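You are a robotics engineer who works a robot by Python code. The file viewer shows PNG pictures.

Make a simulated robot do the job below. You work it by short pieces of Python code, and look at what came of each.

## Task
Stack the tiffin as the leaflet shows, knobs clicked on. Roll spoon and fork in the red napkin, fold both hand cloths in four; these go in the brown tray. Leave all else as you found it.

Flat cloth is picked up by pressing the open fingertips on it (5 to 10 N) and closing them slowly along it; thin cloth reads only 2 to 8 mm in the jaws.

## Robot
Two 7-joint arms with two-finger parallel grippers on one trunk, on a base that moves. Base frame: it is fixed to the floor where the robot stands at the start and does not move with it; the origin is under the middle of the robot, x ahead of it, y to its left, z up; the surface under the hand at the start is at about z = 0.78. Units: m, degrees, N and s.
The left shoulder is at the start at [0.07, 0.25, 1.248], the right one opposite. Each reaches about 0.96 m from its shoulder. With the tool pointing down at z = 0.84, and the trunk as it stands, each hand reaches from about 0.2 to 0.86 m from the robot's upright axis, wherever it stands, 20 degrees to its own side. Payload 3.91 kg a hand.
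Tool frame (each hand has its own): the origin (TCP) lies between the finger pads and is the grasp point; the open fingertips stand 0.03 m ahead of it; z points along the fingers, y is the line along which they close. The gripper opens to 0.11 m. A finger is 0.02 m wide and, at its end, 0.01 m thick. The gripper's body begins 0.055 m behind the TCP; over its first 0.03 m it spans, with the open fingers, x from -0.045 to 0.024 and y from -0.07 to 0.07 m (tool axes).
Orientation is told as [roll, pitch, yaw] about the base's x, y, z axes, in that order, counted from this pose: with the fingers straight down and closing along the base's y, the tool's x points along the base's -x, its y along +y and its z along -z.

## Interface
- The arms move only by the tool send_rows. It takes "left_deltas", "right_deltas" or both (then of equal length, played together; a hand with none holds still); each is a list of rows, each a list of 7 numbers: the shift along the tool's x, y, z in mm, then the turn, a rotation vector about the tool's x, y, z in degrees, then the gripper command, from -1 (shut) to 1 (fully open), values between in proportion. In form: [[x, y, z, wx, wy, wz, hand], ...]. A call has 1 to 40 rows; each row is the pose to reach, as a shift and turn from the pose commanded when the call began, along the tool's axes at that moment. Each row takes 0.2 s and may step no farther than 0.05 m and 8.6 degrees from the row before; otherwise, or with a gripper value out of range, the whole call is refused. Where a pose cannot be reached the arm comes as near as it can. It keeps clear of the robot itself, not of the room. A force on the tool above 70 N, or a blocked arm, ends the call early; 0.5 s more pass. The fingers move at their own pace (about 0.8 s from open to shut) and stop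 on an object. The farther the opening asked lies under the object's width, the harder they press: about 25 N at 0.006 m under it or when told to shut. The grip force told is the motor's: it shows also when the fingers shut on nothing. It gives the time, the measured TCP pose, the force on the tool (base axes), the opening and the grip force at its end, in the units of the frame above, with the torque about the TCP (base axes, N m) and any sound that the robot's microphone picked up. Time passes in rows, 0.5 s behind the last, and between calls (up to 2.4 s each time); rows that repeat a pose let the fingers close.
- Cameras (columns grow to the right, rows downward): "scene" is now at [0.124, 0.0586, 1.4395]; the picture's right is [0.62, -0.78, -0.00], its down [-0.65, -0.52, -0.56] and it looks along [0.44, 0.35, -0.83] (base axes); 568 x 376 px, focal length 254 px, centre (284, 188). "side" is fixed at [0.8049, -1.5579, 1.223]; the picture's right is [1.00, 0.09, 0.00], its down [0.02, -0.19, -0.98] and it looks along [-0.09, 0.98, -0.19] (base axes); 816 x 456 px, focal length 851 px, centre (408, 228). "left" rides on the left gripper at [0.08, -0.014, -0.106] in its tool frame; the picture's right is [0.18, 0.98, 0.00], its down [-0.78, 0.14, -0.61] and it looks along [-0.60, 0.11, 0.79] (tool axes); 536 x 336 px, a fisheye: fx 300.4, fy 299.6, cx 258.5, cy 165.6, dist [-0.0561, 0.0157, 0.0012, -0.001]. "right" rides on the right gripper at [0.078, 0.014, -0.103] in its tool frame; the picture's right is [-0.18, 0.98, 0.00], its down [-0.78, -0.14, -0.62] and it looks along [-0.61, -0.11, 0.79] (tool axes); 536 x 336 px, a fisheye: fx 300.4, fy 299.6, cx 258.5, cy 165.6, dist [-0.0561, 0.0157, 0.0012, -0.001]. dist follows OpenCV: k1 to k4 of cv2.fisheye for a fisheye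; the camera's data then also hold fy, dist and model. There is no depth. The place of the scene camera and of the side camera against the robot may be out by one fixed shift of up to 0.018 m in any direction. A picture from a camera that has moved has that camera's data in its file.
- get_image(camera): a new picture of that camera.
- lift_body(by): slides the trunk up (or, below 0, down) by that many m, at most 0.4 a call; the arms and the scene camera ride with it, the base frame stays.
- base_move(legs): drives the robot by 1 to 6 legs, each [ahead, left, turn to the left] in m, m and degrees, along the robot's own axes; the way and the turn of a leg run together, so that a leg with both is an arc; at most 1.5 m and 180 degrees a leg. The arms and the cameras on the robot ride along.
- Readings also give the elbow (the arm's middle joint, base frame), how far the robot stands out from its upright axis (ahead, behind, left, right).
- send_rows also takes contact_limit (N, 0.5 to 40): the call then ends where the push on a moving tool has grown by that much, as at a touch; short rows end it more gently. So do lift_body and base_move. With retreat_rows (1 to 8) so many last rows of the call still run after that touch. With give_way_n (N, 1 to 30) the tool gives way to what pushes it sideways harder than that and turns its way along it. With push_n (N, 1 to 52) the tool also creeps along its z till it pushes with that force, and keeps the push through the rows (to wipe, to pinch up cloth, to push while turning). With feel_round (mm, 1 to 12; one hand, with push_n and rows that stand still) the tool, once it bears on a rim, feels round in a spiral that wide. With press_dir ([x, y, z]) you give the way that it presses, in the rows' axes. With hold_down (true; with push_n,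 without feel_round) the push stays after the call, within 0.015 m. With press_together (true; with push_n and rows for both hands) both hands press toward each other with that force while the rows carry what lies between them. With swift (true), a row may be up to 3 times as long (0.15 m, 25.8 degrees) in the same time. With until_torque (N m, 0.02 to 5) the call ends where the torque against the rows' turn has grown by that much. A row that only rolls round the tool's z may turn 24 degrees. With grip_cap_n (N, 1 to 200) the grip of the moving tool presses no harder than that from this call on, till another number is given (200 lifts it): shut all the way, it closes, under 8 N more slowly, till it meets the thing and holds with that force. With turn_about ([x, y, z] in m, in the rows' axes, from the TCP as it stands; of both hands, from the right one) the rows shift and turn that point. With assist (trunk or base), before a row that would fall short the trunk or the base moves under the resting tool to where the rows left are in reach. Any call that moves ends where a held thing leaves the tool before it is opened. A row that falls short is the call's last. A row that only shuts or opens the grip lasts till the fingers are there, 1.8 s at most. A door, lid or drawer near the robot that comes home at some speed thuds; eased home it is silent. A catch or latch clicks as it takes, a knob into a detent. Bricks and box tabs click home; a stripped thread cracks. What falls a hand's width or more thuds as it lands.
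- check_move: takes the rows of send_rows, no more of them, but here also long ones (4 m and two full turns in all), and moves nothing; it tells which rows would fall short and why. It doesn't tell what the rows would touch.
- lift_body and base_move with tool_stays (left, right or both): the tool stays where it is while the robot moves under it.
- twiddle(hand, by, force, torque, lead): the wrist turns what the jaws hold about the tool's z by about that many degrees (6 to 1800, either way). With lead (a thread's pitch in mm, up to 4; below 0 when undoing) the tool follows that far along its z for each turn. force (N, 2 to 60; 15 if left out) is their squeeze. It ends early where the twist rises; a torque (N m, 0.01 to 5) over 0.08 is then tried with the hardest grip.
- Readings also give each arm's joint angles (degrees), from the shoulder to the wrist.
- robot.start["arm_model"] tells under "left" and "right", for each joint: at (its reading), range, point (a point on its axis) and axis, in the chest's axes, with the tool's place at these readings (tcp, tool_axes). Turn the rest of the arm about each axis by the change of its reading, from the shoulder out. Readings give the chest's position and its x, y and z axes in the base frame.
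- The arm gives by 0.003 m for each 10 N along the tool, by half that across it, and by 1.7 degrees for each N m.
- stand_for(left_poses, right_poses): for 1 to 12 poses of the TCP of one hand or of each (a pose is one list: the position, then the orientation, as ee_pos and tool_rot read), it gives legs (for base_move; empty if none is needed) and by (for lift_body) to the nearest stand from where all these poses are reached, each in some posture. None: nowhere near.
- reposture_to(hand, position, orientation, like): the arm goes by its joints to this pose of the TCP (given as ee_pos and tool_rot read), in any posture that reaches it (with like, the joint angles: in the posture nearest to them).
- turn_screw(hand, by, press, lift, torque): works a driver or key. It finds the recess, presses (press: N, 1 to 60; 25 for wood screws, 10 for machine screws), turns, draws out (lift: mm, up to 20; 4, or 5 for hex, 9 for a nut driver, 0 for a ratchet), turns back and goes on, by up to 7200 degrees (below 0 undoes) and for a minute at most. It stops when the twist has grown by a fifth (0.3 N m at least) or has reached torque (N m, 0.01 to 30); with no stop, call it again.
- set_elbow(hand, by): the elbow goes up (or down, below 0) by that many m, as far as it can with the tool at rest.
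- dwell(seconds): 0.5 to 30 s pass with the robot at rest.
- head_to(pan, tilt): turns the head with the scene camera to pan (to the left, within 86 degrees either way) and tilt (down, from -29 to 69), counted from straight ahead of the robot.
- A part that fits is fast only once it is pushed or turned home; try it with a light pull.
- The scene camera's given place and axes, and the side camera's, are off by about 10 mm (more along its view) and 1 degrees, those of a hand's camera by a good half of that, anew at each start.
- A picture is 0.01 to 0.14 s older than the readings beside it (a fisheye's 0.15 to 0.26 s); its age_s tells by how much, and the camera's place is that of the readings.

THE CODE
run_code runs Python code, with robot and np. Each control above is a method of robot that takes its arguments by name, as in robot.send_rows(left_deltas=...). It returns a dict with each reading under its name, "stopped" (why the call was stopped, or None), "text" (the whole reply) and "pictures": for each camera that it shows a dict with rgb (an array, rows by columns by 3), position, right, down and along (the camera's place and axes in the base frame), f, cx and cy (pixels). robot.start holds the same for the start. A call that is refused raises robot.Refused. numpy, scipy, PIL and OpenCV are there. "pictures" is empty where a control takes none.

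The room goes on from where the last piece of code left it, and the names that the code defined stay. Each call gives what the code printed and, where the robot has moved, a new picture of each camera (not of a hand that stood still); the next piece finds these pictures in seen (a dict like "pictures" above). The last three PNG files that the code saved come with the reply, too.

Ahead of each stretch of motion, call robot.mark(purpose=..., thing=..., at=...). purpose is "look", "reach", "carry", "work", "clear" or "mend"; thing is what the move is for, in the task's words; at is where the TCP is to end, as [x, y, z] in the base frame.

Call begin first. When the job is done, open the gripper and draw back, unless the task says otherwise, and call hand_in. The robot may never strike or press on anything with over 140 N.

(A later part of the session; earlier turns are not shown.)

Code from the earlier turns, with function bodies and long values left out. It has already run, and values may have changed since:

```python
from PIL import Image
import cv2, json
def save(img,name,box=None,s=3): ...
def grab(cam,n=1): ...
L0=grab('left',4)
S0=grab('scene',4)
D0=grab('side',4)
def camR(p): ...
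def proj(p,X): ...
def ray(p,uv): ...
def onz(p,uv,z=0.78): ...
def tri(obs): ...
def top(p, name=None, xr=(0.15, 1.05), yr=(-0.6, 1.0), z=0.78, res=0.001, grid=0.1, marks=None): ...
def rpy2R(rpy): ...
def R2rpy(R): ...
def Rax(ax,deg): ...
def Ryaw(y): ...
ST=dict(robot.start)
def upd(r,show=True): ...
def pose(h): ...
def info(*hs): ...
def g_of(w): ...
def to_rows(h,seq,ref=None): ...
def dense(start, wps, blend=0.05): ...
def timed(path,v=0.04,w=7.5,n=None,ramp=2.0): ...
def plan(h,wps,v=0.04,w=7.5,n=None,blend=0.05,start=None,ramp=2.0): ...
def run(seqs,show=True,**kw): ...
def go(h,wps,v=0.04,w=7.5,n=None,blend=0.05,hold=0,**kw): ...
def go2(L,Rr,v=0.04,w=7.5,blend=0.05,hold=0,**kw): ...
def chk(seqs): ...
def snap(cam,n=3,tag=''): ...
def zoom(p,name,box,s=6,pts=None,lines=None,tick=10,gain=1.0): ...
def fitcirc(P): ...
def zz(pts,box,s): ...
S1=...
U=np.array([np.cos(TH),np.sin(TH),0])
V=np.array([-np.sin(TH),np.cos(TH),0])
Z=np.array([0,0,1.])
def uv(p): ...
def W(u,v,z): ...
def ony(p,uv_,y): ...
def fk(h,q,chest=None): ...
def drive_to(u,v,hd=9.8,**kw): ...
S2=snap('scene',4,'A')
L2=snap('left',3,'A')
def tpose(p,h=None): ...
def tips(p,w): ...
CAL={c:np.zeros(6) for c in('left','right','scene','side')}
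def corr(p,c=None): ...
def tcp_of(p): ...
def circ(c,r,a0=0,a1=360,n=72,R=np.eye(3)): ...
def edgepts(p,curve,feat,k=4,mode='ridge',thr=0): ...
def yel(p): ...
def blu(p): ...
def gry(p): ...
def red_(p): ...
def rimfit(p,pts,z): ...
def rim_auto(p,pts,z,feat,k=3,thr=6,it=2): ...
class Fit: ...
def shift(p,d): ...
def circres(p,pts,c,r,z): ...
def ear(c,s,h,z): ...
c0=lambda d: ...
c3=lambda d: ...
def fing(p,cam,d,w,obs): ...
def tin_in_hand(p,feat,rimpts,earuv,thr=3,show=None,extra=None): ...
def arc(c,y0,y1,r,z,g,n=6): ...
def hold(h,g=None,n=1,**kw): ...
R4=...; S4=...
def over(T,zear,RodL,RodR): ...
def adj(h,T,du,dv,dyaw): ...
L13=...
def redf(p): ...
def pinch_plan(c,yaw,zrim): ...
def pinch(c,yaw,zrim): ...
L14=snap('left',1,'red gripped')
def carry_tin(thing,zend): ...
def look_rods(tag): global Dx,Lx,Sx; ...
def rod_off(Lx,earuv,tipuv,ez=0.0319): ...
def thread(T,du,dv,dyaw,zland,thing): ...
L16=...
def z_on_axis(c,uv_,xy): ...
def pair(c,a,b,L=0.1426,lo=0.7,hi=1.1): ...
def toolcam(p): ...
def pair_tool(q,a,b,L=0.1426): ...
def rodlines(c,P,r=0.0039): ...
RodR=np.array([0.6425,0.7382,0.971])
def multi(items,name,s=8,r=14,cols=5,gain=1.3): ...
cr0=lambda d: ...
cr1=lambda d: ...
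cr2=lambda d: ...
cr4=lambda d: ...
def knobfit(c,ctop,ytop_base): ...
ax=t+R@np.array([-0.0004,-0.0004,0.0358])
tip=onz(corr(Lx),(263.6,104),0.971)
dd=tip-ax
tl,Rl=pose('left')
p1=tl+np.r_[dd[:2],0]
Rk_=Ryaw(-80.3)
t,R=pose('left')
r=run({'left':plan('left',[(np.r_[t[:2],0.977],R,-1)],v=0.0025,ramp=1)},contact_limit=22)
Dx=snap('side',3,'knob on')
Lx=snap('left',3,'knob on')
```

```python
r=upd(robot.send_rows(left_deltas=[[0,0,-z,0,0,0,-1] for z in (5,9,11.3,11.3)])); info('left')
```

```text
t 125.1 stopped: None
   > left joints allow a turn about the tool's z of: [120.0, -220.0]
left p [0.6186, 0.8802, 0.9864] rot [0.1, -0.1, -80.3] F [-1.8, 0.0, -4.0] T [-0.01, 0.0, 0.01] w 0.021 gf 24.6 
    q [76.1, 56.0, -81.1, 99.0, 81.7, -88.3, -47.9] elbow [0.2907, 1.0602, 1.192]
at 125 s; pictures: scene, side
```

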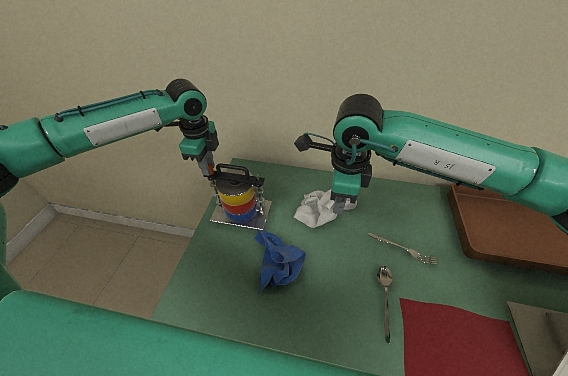

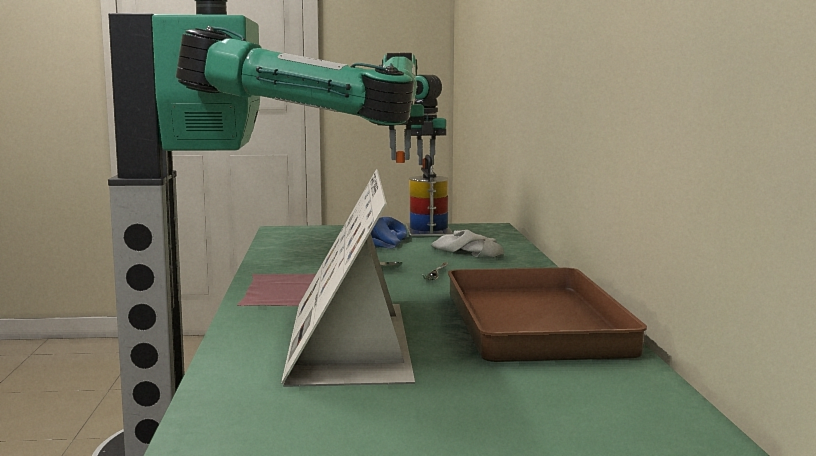

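```python
tl,Rl=pose('left'); tr,Rr=pose('right'); g=g_of(0.045)
wl=[(tl+Z*0.045,Rl,g,0.02),(tl+Z*0.045-U*0.1,Ryaw(-60),g,0.05),(W(0.55,0.74,0.99),Ryaw(-20),g)]
pr=np.r_[RodR[:2],1.038]
sl=[(tl,Rl,g)]*2+plan('left',wl,start=(tl,Rl,g),v=0.035)
sr=[(tr,Rr,-1)]*4+plan('right',[(pr,Ryaw(-80),-1)],n=len(sl)-4)
r=chk({'left':sl,'right':sr})
if 'fall short' not in r['text']:
    robot.mark(purpose='carry',thing='right knob',at=list(map(float,np.r_[RodR[:2],0.986])))
    run({'left':sl,'right':sr})
    Rx=snap('right',4,'knob over'); Dx=snap('side',4,'knob over'); Sx=snap('scene',4,'knob over'); Lx=snap('left',3,'back')
    zoom(Rx,'a.png',(200,50,300,150),9,gain=1.4,pts=proj(corr(Rx),RodR)); zoom(Dx,'b.png',(405,135,455,185),16,tick=5); zoom(Sx,'c.png',(190,130,290,210),10,tick=10)
```

```text
every row is in reach
t 129.4 stopped: None
   > left joints allow a turn about the tool's z of: [200.0, -140.0]
   > right joints allow a turn about the tool's z of: [190.0, -150.0]
left p [0.4158, 0.8218, 0.9914] rot [0.5, 0.0, -19.7] F [0.4, -0.3, -0.3] T [0.04, 0.06, 0.0] w 0.045 gf 0.0 
    q [69.1, 74.0, -79.8, 136.7, 78.3, -87.7, 32.7] elbow [0.17, 1.0981, 1.2049]
right p [0.6418, 0.7376, 1.038] rot [0.1, 0.2, -79.8] F [0.2, 0.2, -0.1] T [-0.04, 0.03, 0.0] w 0.0212 gf 24.5 
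    q [82.8, -10.7, -81.8, 62.4, -100.9, 94.7, -18.0] elbow [0.5681, 0.3709, 1.202]
at 129 s; pictures: scene, right, left, side, a.png, b.png, c.png
```

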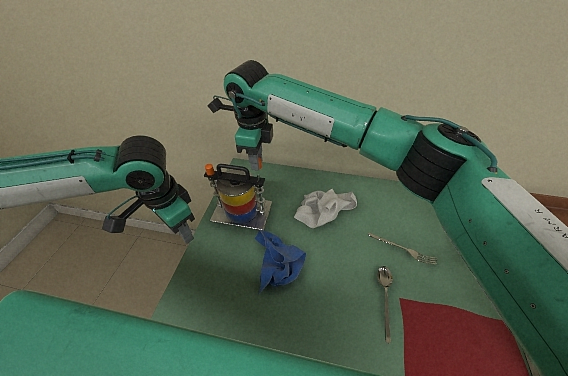

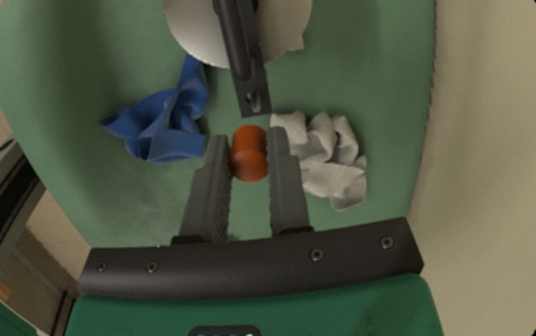

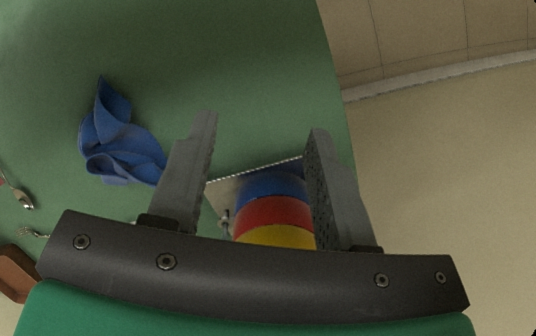

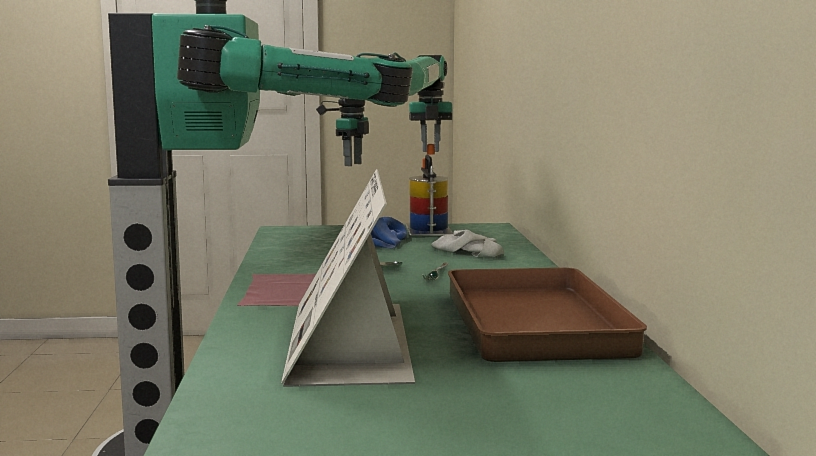

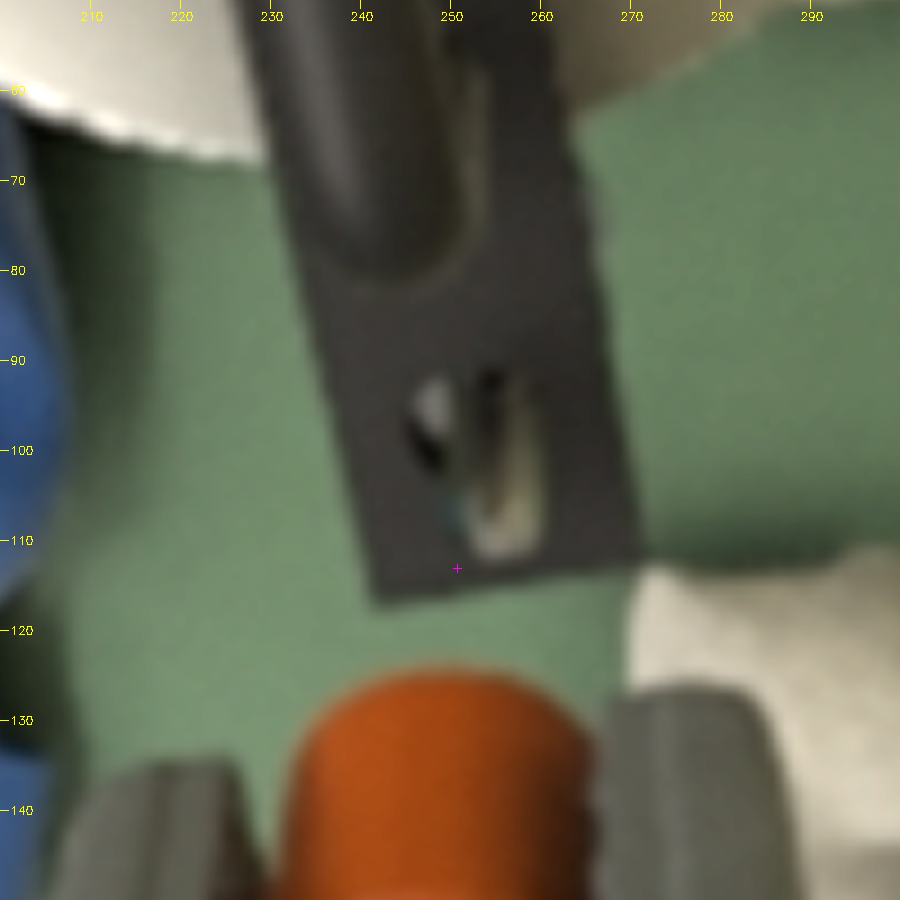

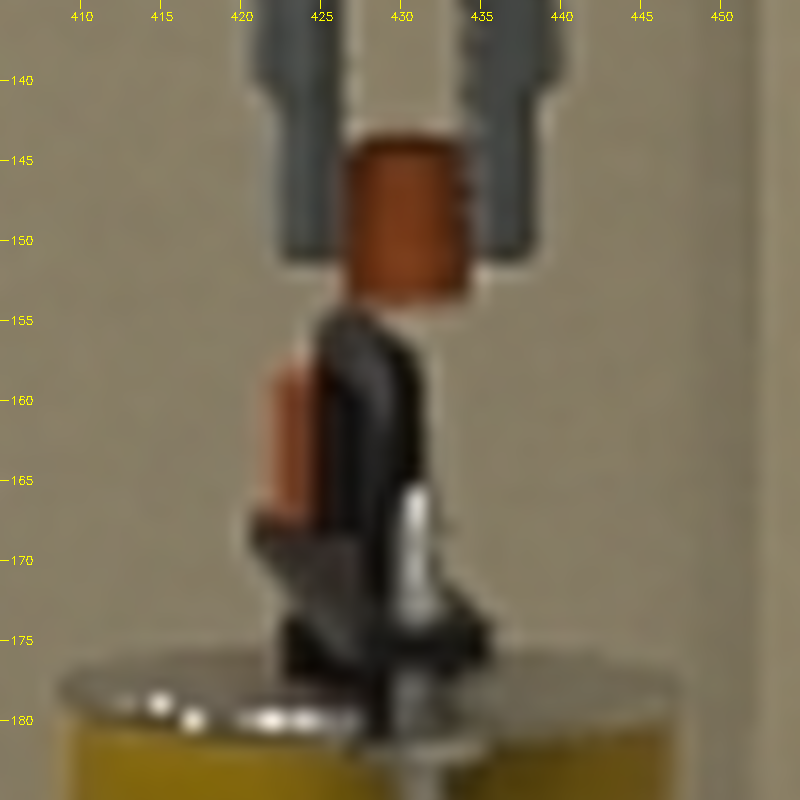

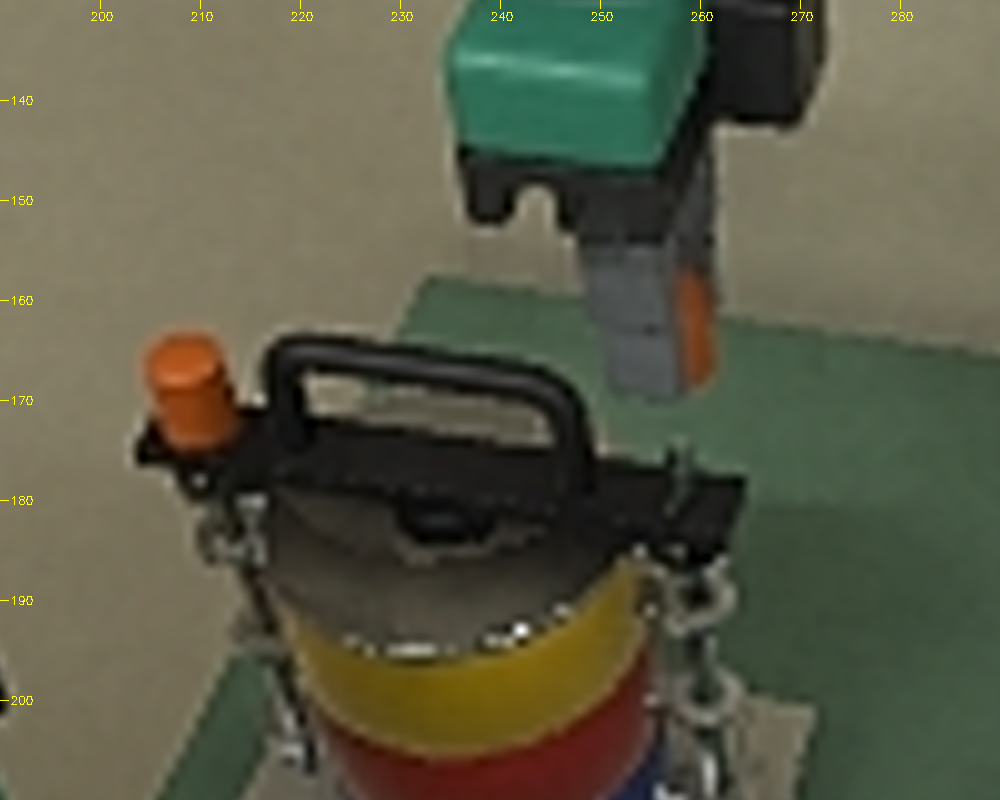

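```python
t,R=tcp_of(Rx); ax=t+R@np.array([-0.0005,0.0,0.0353]); tip=onz(corr(Rx),(255.4,110.2),0.9716); dd=tip-ax; print(ax,tip,uv(dd))
du=(uv(dd)[0]+0.0019)/2; dd=U*du+V*uv(dd)[1]
tr,Rr=pose('right'); p1=tr+dd; Rk_=Ryaw(-79.8)
robot.mark(purpose='work',thing='right knob',at=list(map(float,np.r_[p1[:2],0.987])))
r=run({'right':plan('right',[(p1-Z*0.012,Rk_,-1,0.005),(np.r_[p1[:2],0.996],Rk_,-1)],v=0.005,ramp=1)},contact_limit=10)
Dx=snap('side',3,'knob on'); zoom(Dx,'b.png',(405,140,455,190),16,tick=5)
```

```text
[0.6423 0.737  1.0027] [0.6456 0.7407 0.9716] [ 0.0039  0.0031 -0.0311]
t 131.9 stopped: None
   > right joints allow a turn about the tool's z of: [200.0, -150.0]
right p [0.6443, 0.7412, 0.9965] rot [0.0, 0.0, -79.9] F [-0.1, -2.1, 0.7] T [-0.08, 0.06, 0.0] w 0.0212 gf 24.1 
    q [80.0, -11.7, -84.2, 59.8, -102.6, 91.6, -19.3] elbow [0.563, 0.376, 1.182]
at 132 s; pictures: scene, right, side, b.png
```

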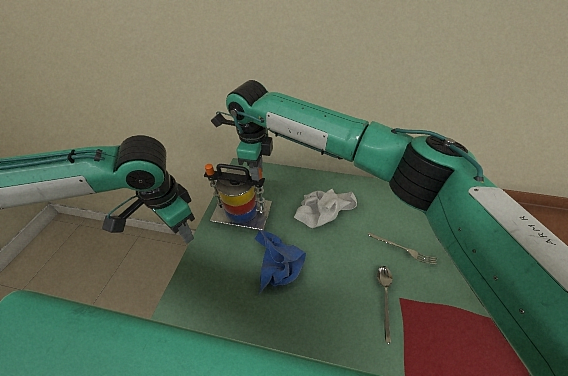

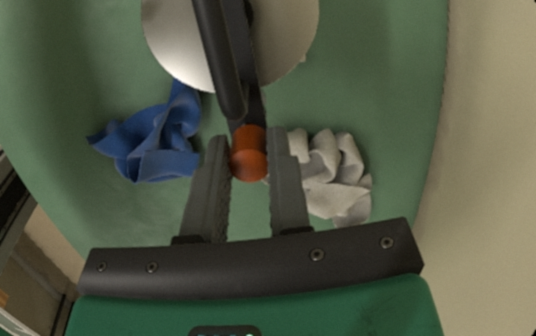

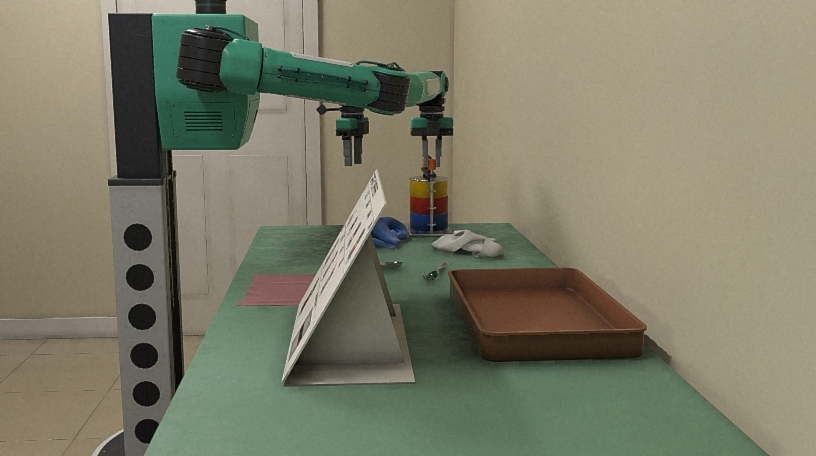

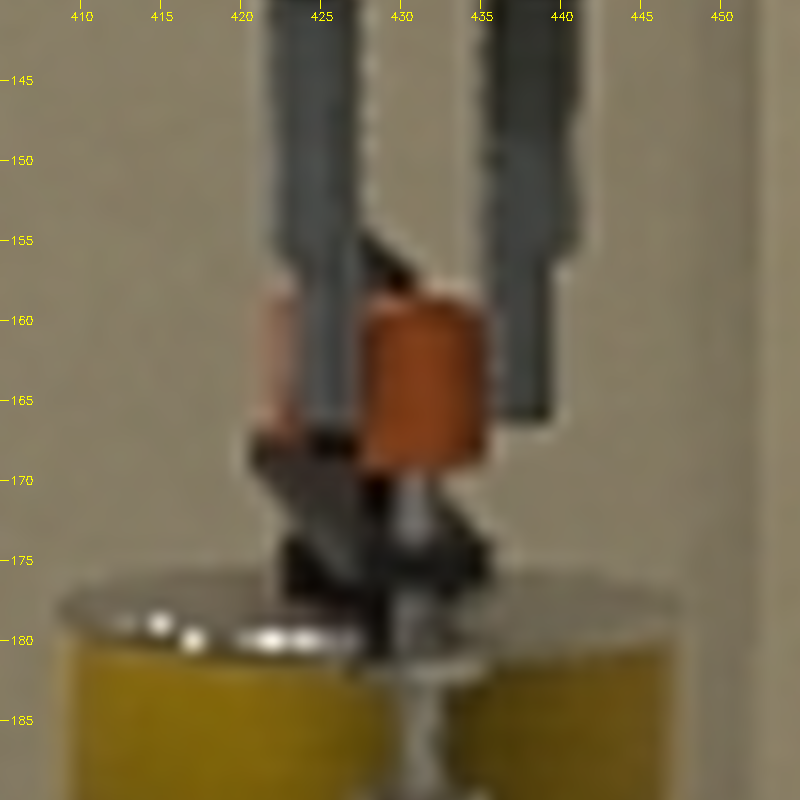

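```python
t,R=pose('right'); t0=t-V*0.0005
r=run({'right':plan('right',[(np.r_[t0[:2],0.977],R,-1)],v=0.0025,ramp=1)},contact_limit=24)
Dx=snap('side',3,'knob on'); zoom(Dx,'b.png',(405,140,455,190),16,tick=5)
```

```text
t 134.1 stopped: None
   > right joints allow a turn about the tool's z of: [200.0, -150.0]
   > heard: snap
right p [0.6444, 0.7404, 0.9849] rot [0.0, 0.0, -79.9] F [1.9, -3.3, 17.3] T [-0.06, 0.11, -0.02] w 0.0212 gf 24.0 
    q [79.1, -11.8, -84.9, 59.1, -103.0, 90.6, -19.7] elbow [0.561, 0.3767, 1.1758]
at 134 s; pictures: scene, right, side, b.png
```

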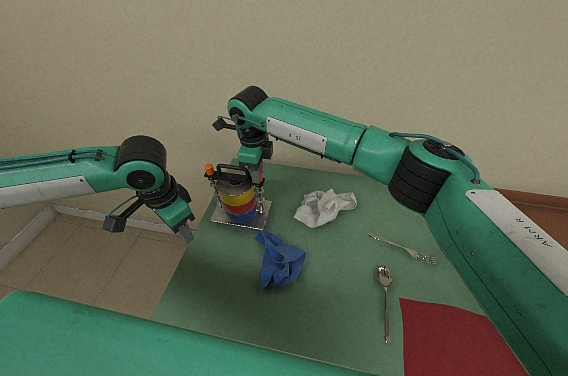

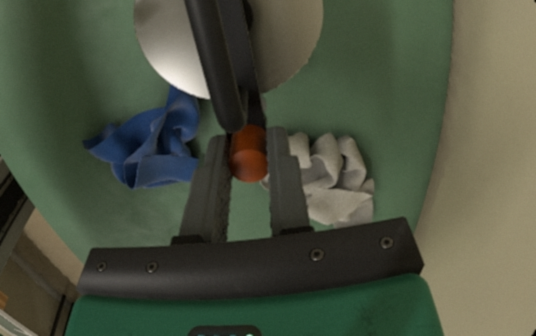

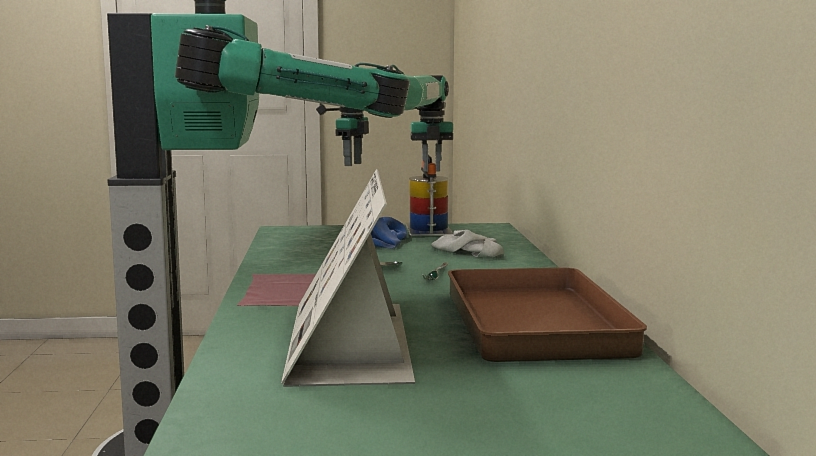

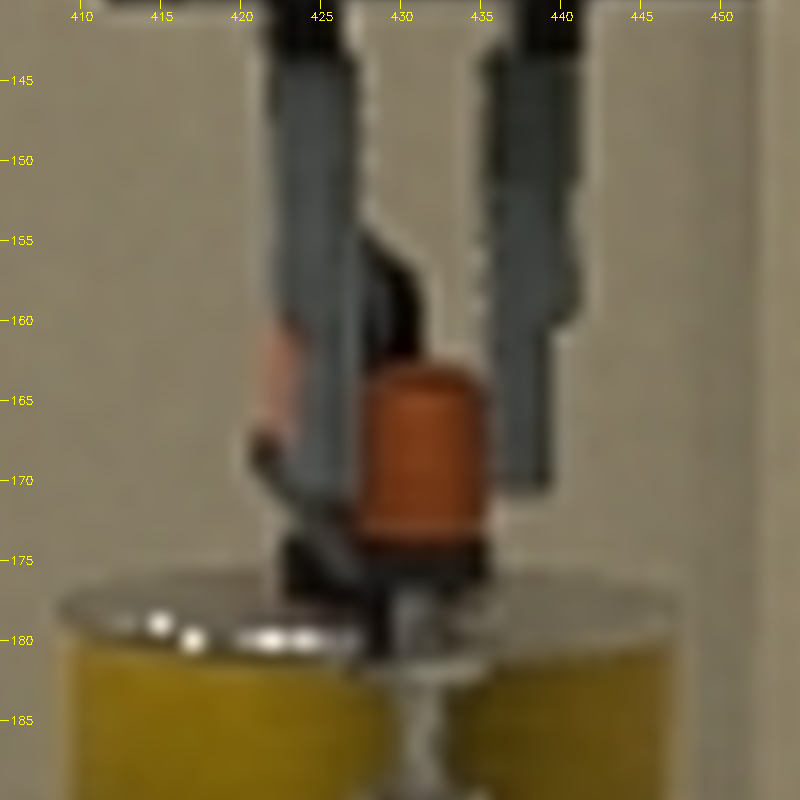

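```python
r=upd(robot.send_rows(right_deltas=[[0,0,-z,0,0,0,-1] for z in (4.5,8,9.8,9.8)])); info('right')
if ST['right_force'][2]<-2 and ST['right_ee_pos'][2]<0.9865:
    tr,Rr=pose('right'); g=g_of(0.045)
    sr=[(tr,Rr,g)]*2+plan('right',[(tr+Z*0.045,Rr,g,0.02),(tr+Z*0.045-U*0.06-V*0.1,Rr,g,0.06),(W(0.53,0.26,0.98),Ryaw(-60),g)],start=(tr,Rr,g),v=0.042)
    r=chk({'right':sr})
    if 'fall short' not in r['text']:
        robot.mark(purpose='clear',thing='tiffin',at=list(map(float,W(0.53,0.26,0.98))))
        run({'right':sr})
        Sx=snap('scene',4,'tiffin done'); Dx=snap('side',3,'tiffin done'); Rx=snap('right',3,'back')
        zoom(Sx,'c.png',(190,145,290,240),9,tick=10); zoom(Dx,'b.png',(385,145,475,245),9,tick=5)
```

```text
t 134.9 stopped: None
   > right joints allow a turn about the tool's z of: [200.0, -150.0]
right p [0.6447, 0.7406, 0.9849] rot [0.0, -0.1, -80.0] F [-0.3, -3.5, -3.8] T [0.01, 0.03, -0.04] w 0.0212 gf 24.0 
    q [79.2, -11.6, -84.9, 59.6, -102.9, 90.8, -19.3] elbow [0.5622, 0.3759, 1.1772]
every row is in reach
t 139.2 stopped: None
   > right joints allow a turn about the tool's z of: [200.0, -150.0]
right p [0.4773, 0.3462, 0.9819] rot [0.2, -0.1, -59.9] F [0.2, -0.2, -0.1] T [0.03, 0.04, -0.01] w 0.0452 gf 0.0 
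    q [72.0, 48.2, -85.9, 138.8, -105.3, 92.7, -20.3] elbow [0.5182, -0.0232, 1.1611]
at 139 s; pictures: scene, right, side, c.png, b.png
```

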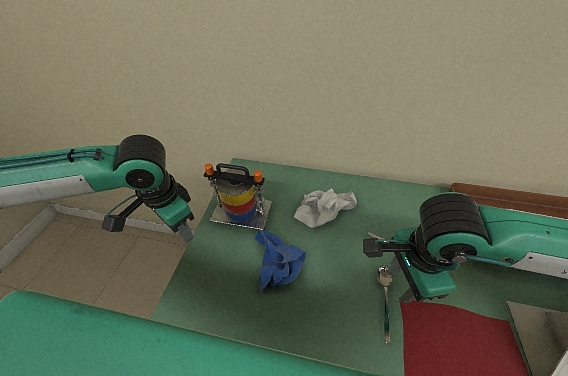

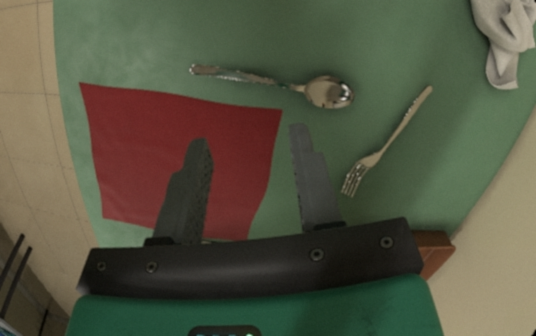

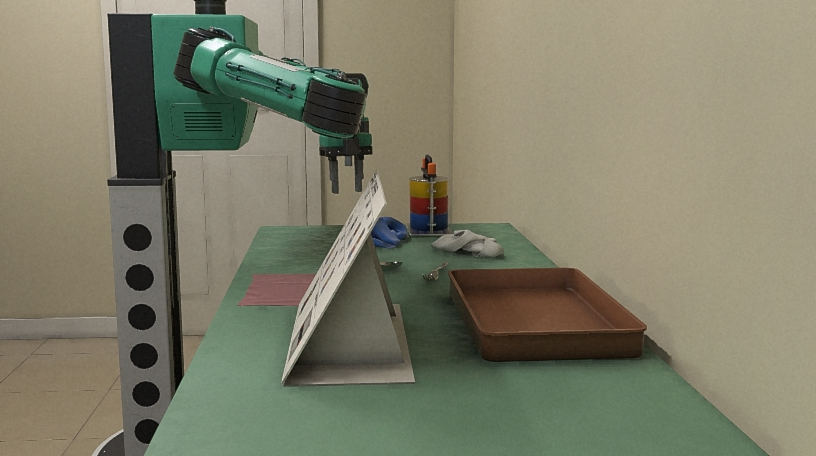

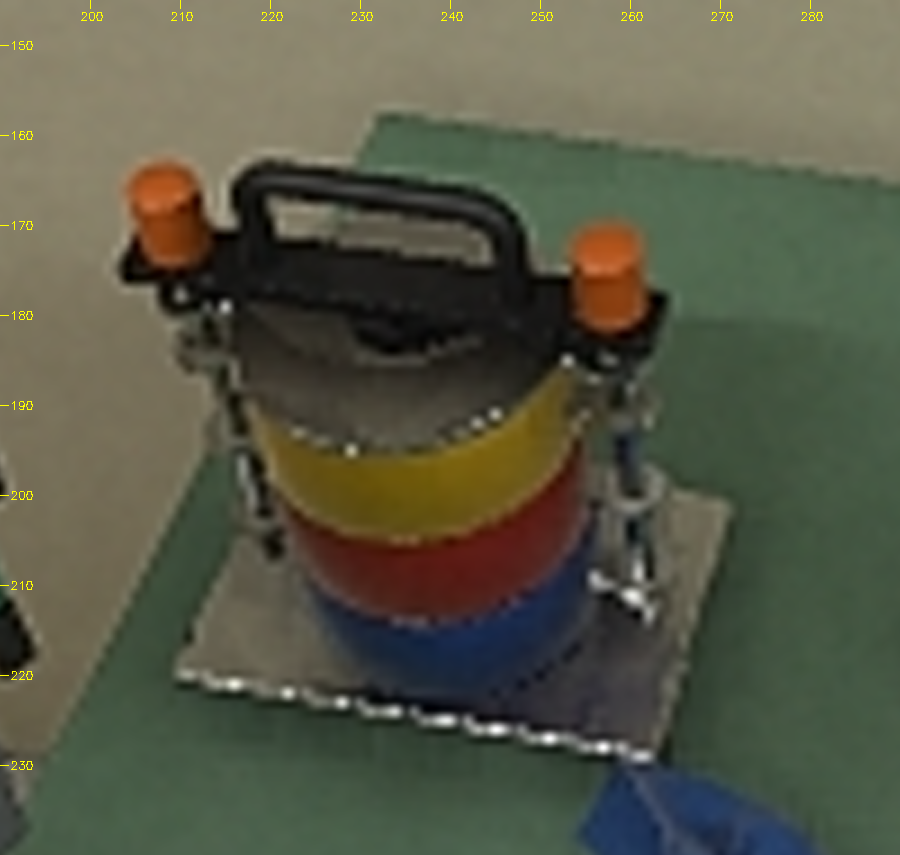

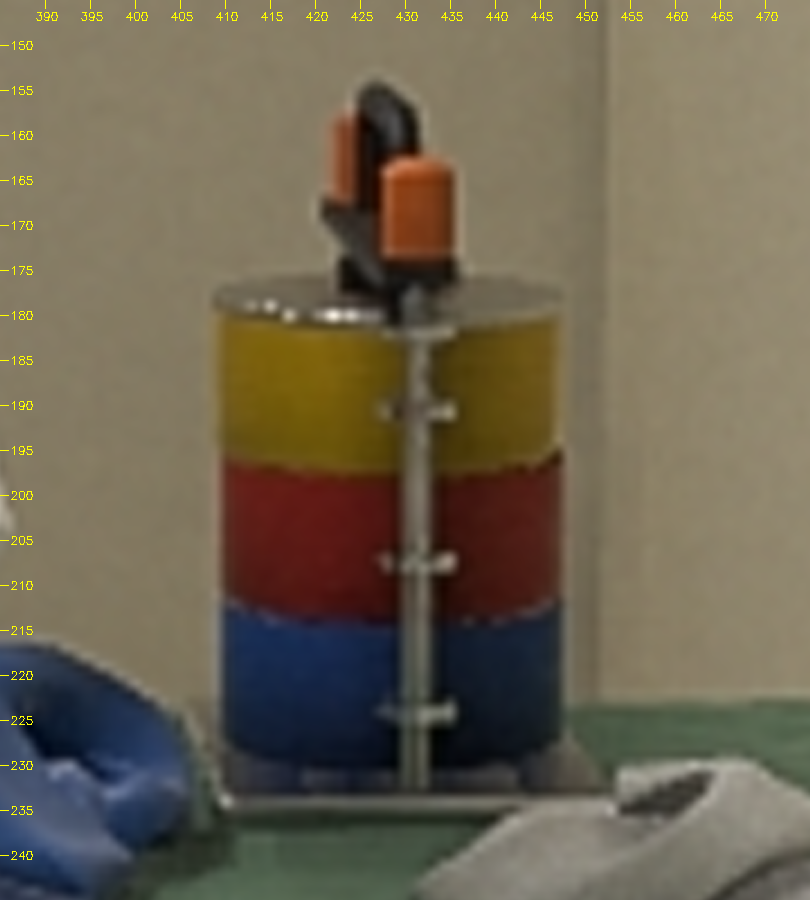

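```python
PTS=dict(K1=(0.3805,-0.073,0.805),K2=(0.4888,0.7477,0.805),Yf=tuple(ear([0.3707,0.467,0.1694],1,0.0713,0.805)),Rn=tuple(ear([0.566,0.4774,0.1903],-1,0.0713,0.805)),
 B1=tuple(ear([0.9007,0.2784,1.7402],1,0.0713,0.804)),B2=tuple(ear([0.9007,0.2784,1.7402],-1,0.0713,0.804)),N1=(0.5325,0.294,0.782),N2=(0.5727,0.0414,0.781),A=(0.4373,0.0086,0.784),B=(0.5045,-0.4077,0.782),Lf=(0.3915,0.7896,0.785),KL=(0.6183,0.8785,0.975),KR=(0.643,0.7385,0.975))
S9=Sx
guess=[(S0,'K1',(393.8,290.3)),(S0,'Rn',(260.3,157)),(S0,'B1',(348.7,111.7)),(S0,'B2',(384.7,123)),(S0,'N1',(307.7,180)),(S0,'A',(374,254.5)),(S0,'B',(554.8,341.5)),
(S1,'K1',(279,282)),(S1,'A',(245.8,271.3)),(S1,'B',(368.7,220)),(S1,'N2',(228,234.5)),(S1,'N1',(140.5,267)),(S1,'Rn',(65,294)),(S1,'B1',(132,179)),
(S2,'B1',(306.5,177.2)),(S2,'B2',(346.4,182.7)),(S2,'K2',(144.3,231.5)),(S2,'Yf',(209,275.5)),(S2,'Rn',(224,261)),(S2,'N1',(286.5,273.5)),(S2,'N2',(381,292)),(S2,'A',(389,355)),
(S4,'Yf',(320.6,301)),(S4,'Rn',(331.9,283.3)),(S4,'K2',(236.5,250.5)),(S4,'N1',(400,297.5)),(S4,'Lf',(207,277)),(S9,'KL',(208,165.7)),(S9,'KR',(257.3,172.7))]
multi([(p,c) for p,n,c in guess],'a.png',s=10,r=9,cols=8)
```

```text
at 139 s; pictures: a.png
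```

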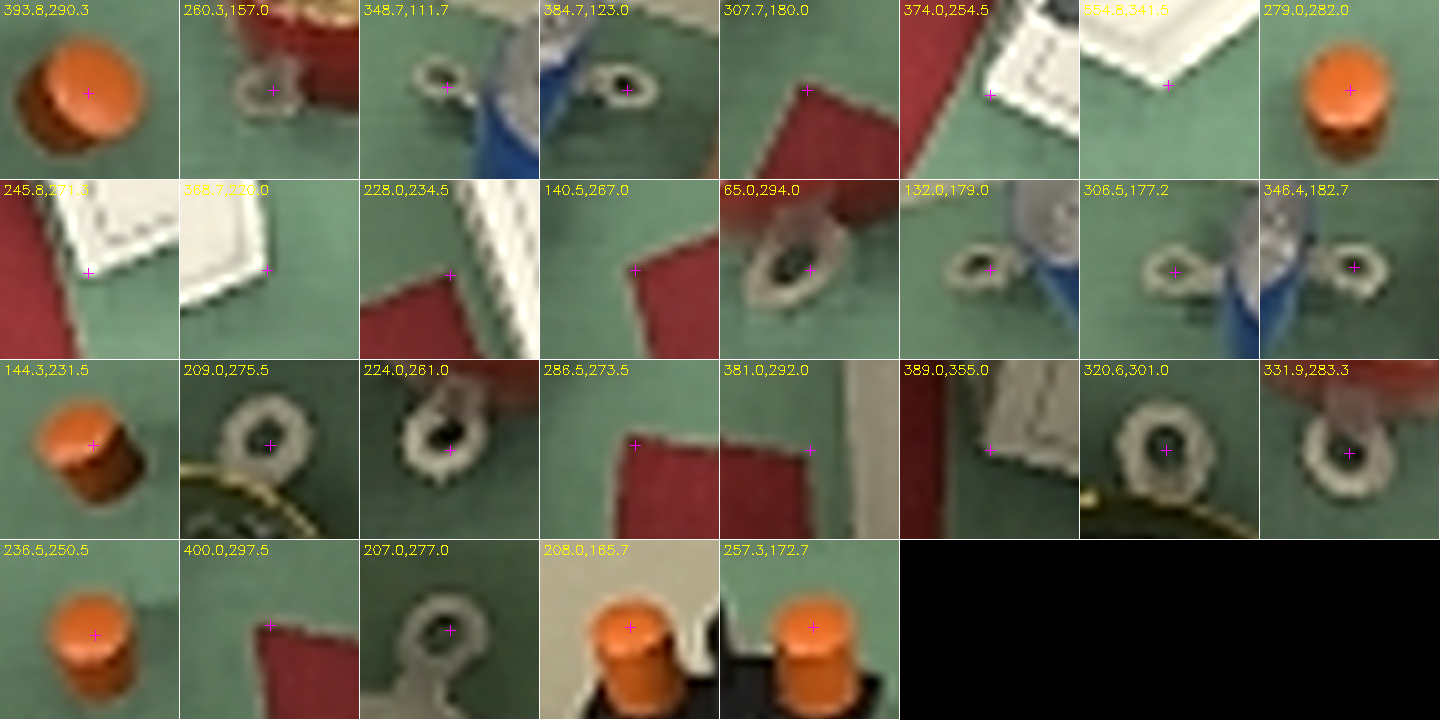

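```python
dx=[(0.6,-0.5),(-0.4,0),(-0.6,-0.9),(-0.3,-0.4),(-0.5,-0.7),(-0.6,0),(-0.3,0.4),(-0.4,-0.3),(0,0.5),(0,0),(0,-0.5),(-1,-0.2),(-1.4,-0.7),(-1.1,-0.4),(0,-0.1),(0,0.2),(-1.5,-0.6),(-0.3,-0.3),(-0.5,-1.3),(-1.2,-1),(-0.3,0.5),(-0.5,0.2),(0,-0.3),(0,0),(-0.6,-0.7),(-1.7,-0.3),(-0.4,0.2),(0,0.1),(0.1,0)]
F=Fit(); F.add('cs',np.zeros(6),[0.006,0.006,0.012,0.015,0.015,0.015]); F.add('sh',np.zeros(3),0.008)
for (p,n,c),e in zip(guess,dx):
    F.fs.append((n,lambda d,p=p,n=n,o=np.array(c)+e:(proj(shift(corr(p,d['cs']),d['sh']),PTS[n])-o)/0.6))
ds=F.solve(parts=False); print(np.round(F.res(np.r_[ds['cs'],ds['sh']])[:58]*0.6,1))
CAL['scene']=ds['cs'].copy(); SH={'scene':ds['sh'].copy()}
# side camera: turn only + small shift
F=Fit(); F.add('cd',np.zeros(6),[0.01,0.01,0.015,0.02,0.02,0.02])
so=[((0.617,0.8777,0.971),(425.8,160.5)),((0.6423,0.7374,0.971),(431,165.4)),((0.6423,0.7374,0.7915),(431,232.6)),((0.3805,-0.073,0.805),(257.3,304.5)),((0.3707,0.467,0.825),(313,236.7)),((0.9007,0.2784,0.8234),(535.2,257.7)),((0.5045,-0.4077,0.782),(281.8,383))]
for X,o in so: F.fs.append(('p',lambda d,X=X,o=o:(proj(corr(D0,d['cd']),X)-o)/0.7))
dd_=F.solve(); CAL['side']=dd_['cd'].copy()
_corr0=corr
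def C(p): 
    q=_corr0(p)
    return shift(q,SH['scene']) if p['cam']=='scene' else q
def tmap(p,name=None,ur=(0.25,1.05),vr=(-0.2,0.85),z=0.782,res=0.0008,grid=0.05,marks=None,gain=1.0,lines=None):
    c=C(p); us=np.arange(ur[1],ur[0],-res); vs=np.arange(vr[1],vr[0],-res); Vv,Uu=np.meshgrid(vs,us)
    X=Uu[...,None]*U+Vv[...,None]*V+z*Z; q=proj(c,X).astype(np.float32)
    im=cv2.remap(p['rgb'],q[...,0],q[...,1],cv2.INTER_CUBIC); im=np.clip(im*float(gain),0,255).astype(np.uint8)
    o=im.copy(); P=lambda u,v:(int(round((vr[1]-v)/res)),int(round((ur[1]-u)/res)))
    gu=np.arange(np.ceil(ur[0]/grid),ur[1]/grid)*grid; gv=np.arange(np.ceil(vr[0]/grid),vr[1]/grid)*grid
    for u in gu: cv2.line(o,P(u,vr[1]),P(u,vr[0]),(255,255,0),1)
    for v in gv: cv2.line(o,P(ur[0],v),P(ur[1],v),(255,255,0),1)
    o=cv2.addWeighted(o,0.25,im,0.75,0)
    for u in gu: cv2.putText(o,'%.2f'%u,(2,P(u,0)[1]-2),0,0.42,(255,255,255),1)
    for v in gv: cv2.putText(o,'%.2f'%v,(P(0,v)[0]+2,12),0,0.42,(255,255,255),1)
    if marks is not None:
        for m in marks: cv2.drawMarker(o,P(m[0],m[1]),(255,0,255),cv2.MARKER_CROSS,12,1)
    if lines is not None:
        for l in lines: cv2.polylines(o,[np.array([P(m[0],m[1]) for m in l],np.int32)],False,(0,255,255),1)
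    if name: Image.fromarray(o).save(name)
    return o
tmap(S4,'a.png',vr=(-0.25,0.85))
tmap(Rx,'b.png',ur=(0.27,0.82),vr=(-0.12,0.35),res=0.0005,z=0.785)
```

```text
cs [ 0.0033  0.0042 -0.029   0.0003  0.0005 -0.0087] +- [0.0021 0.0039 0.0041 0.0028 0.002  0.0013]
sh [-0.0075  0.0028 -0.0062] +- [0.0013 0.0014 0.0051]
[ 0.4 -0.8 -0.3  0.4  0.4  0.1  0.3  0.1 -0.5  0.3 -0.8 -0.5 -0.5  0.2 -0.3 -0.9 -0.9  0.3  0.1 -0.1 -0.6  0.8  0.2  0.4  0.3 -0.   0.2 -0.   0.6 -0.2  0.4
 -0.3 -0.8 -0.8 -0.1  0.4  0.6 -0.1  0.2  0.3 -0.3  0.5 -0.8 -0.4  1.1  0.7  1.2 -0.1  0.  -0.3  1.   0.2 -0.4  0.7  0.2 -0.4 -0.4 -0.3]
cd [-0.0064 -0.0007  0.0107 -0.0124  0.0011 -0.0042] +- [0.0038 0.0036 0.0057 0.0019 0.0019 0.0034]
   p [-0.4  0.4]
   p [0.1 1.1]
   p [ 0.  -1.5]
   p [ 1.4 -0.9]
   p [-0.2  0.3]
   p [ 0.1 -0.2]
   p [-0.8  0.6]
at 139 s; pictures: a.png, b.png
```

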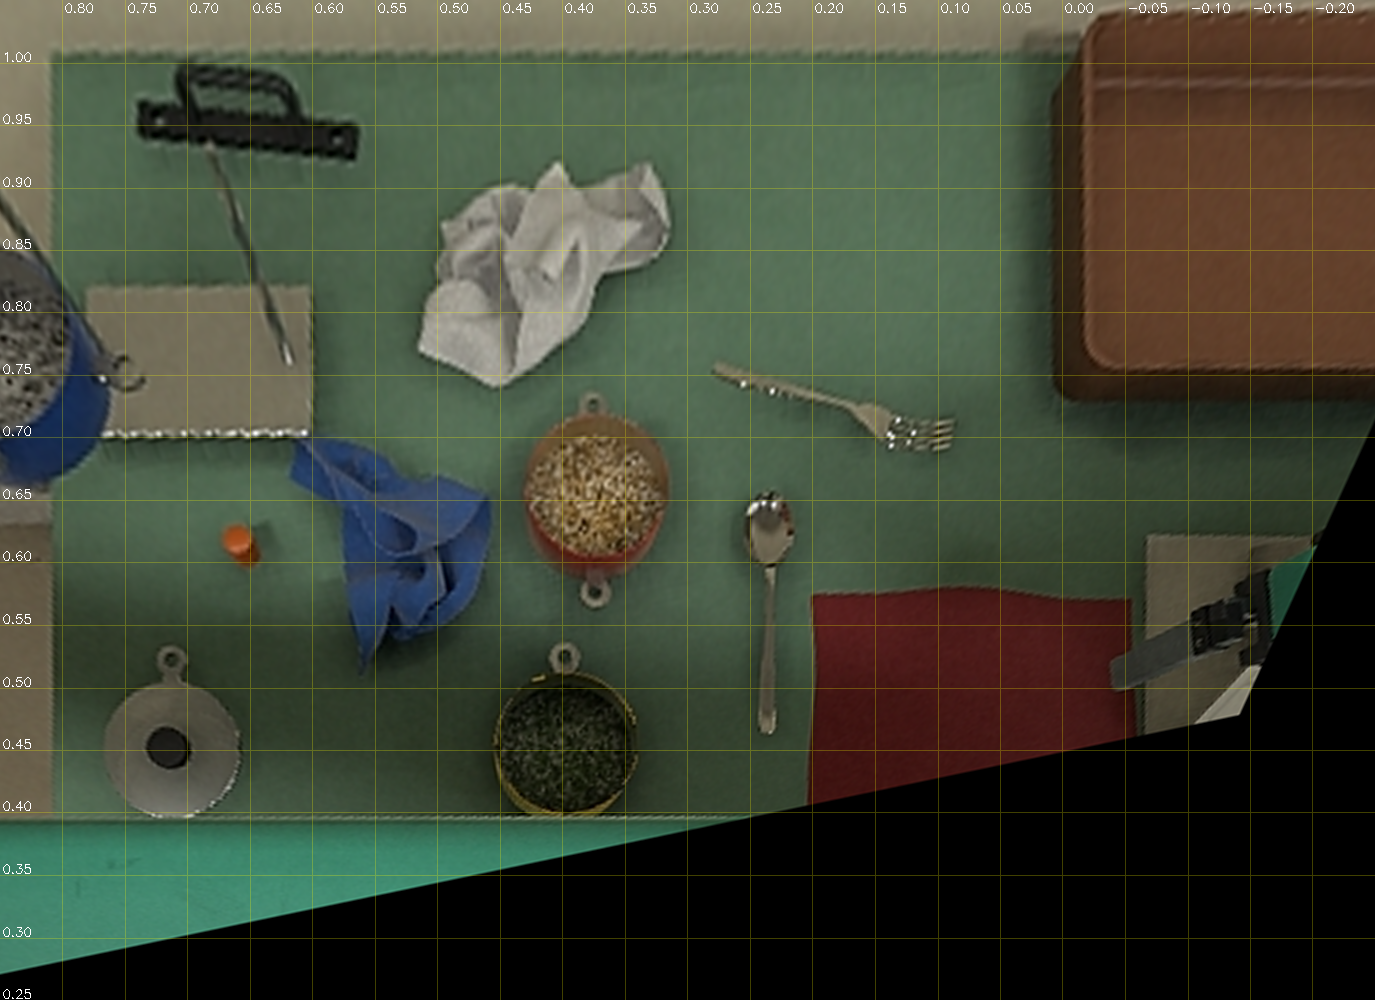

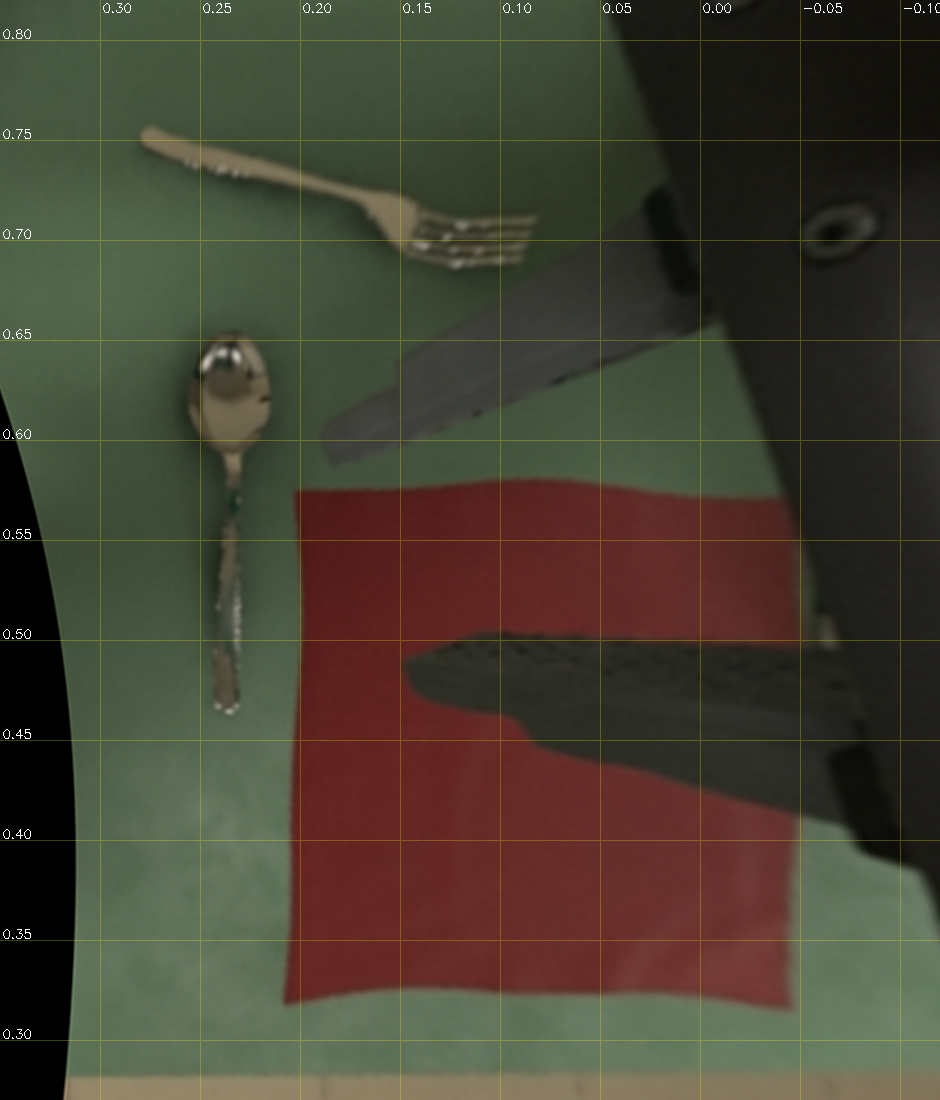

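```python
zoom(Dx,'a.png',(372,250,456,290),16,tick=5,gain=1.2)
Rw=Rx
ims=[tmap(p,None,ur=(0.44,0.78),vr=(0.05,0.31),res=0.0007,z=0.781,gain=g) for p,g in ((Rw,1.2),(L13,1.2),(L14,1.3),(L16,1.5),(S4,1.2),(R4,1.2),(L0,1.2),(L2,1.2))]
Image.fromarray(np.vstack([np.hstack(ims[:4]),np.hstack(ims[4:])])).save('b.png')
```

```text
at 139 s; pictures: a.png, b.png
```

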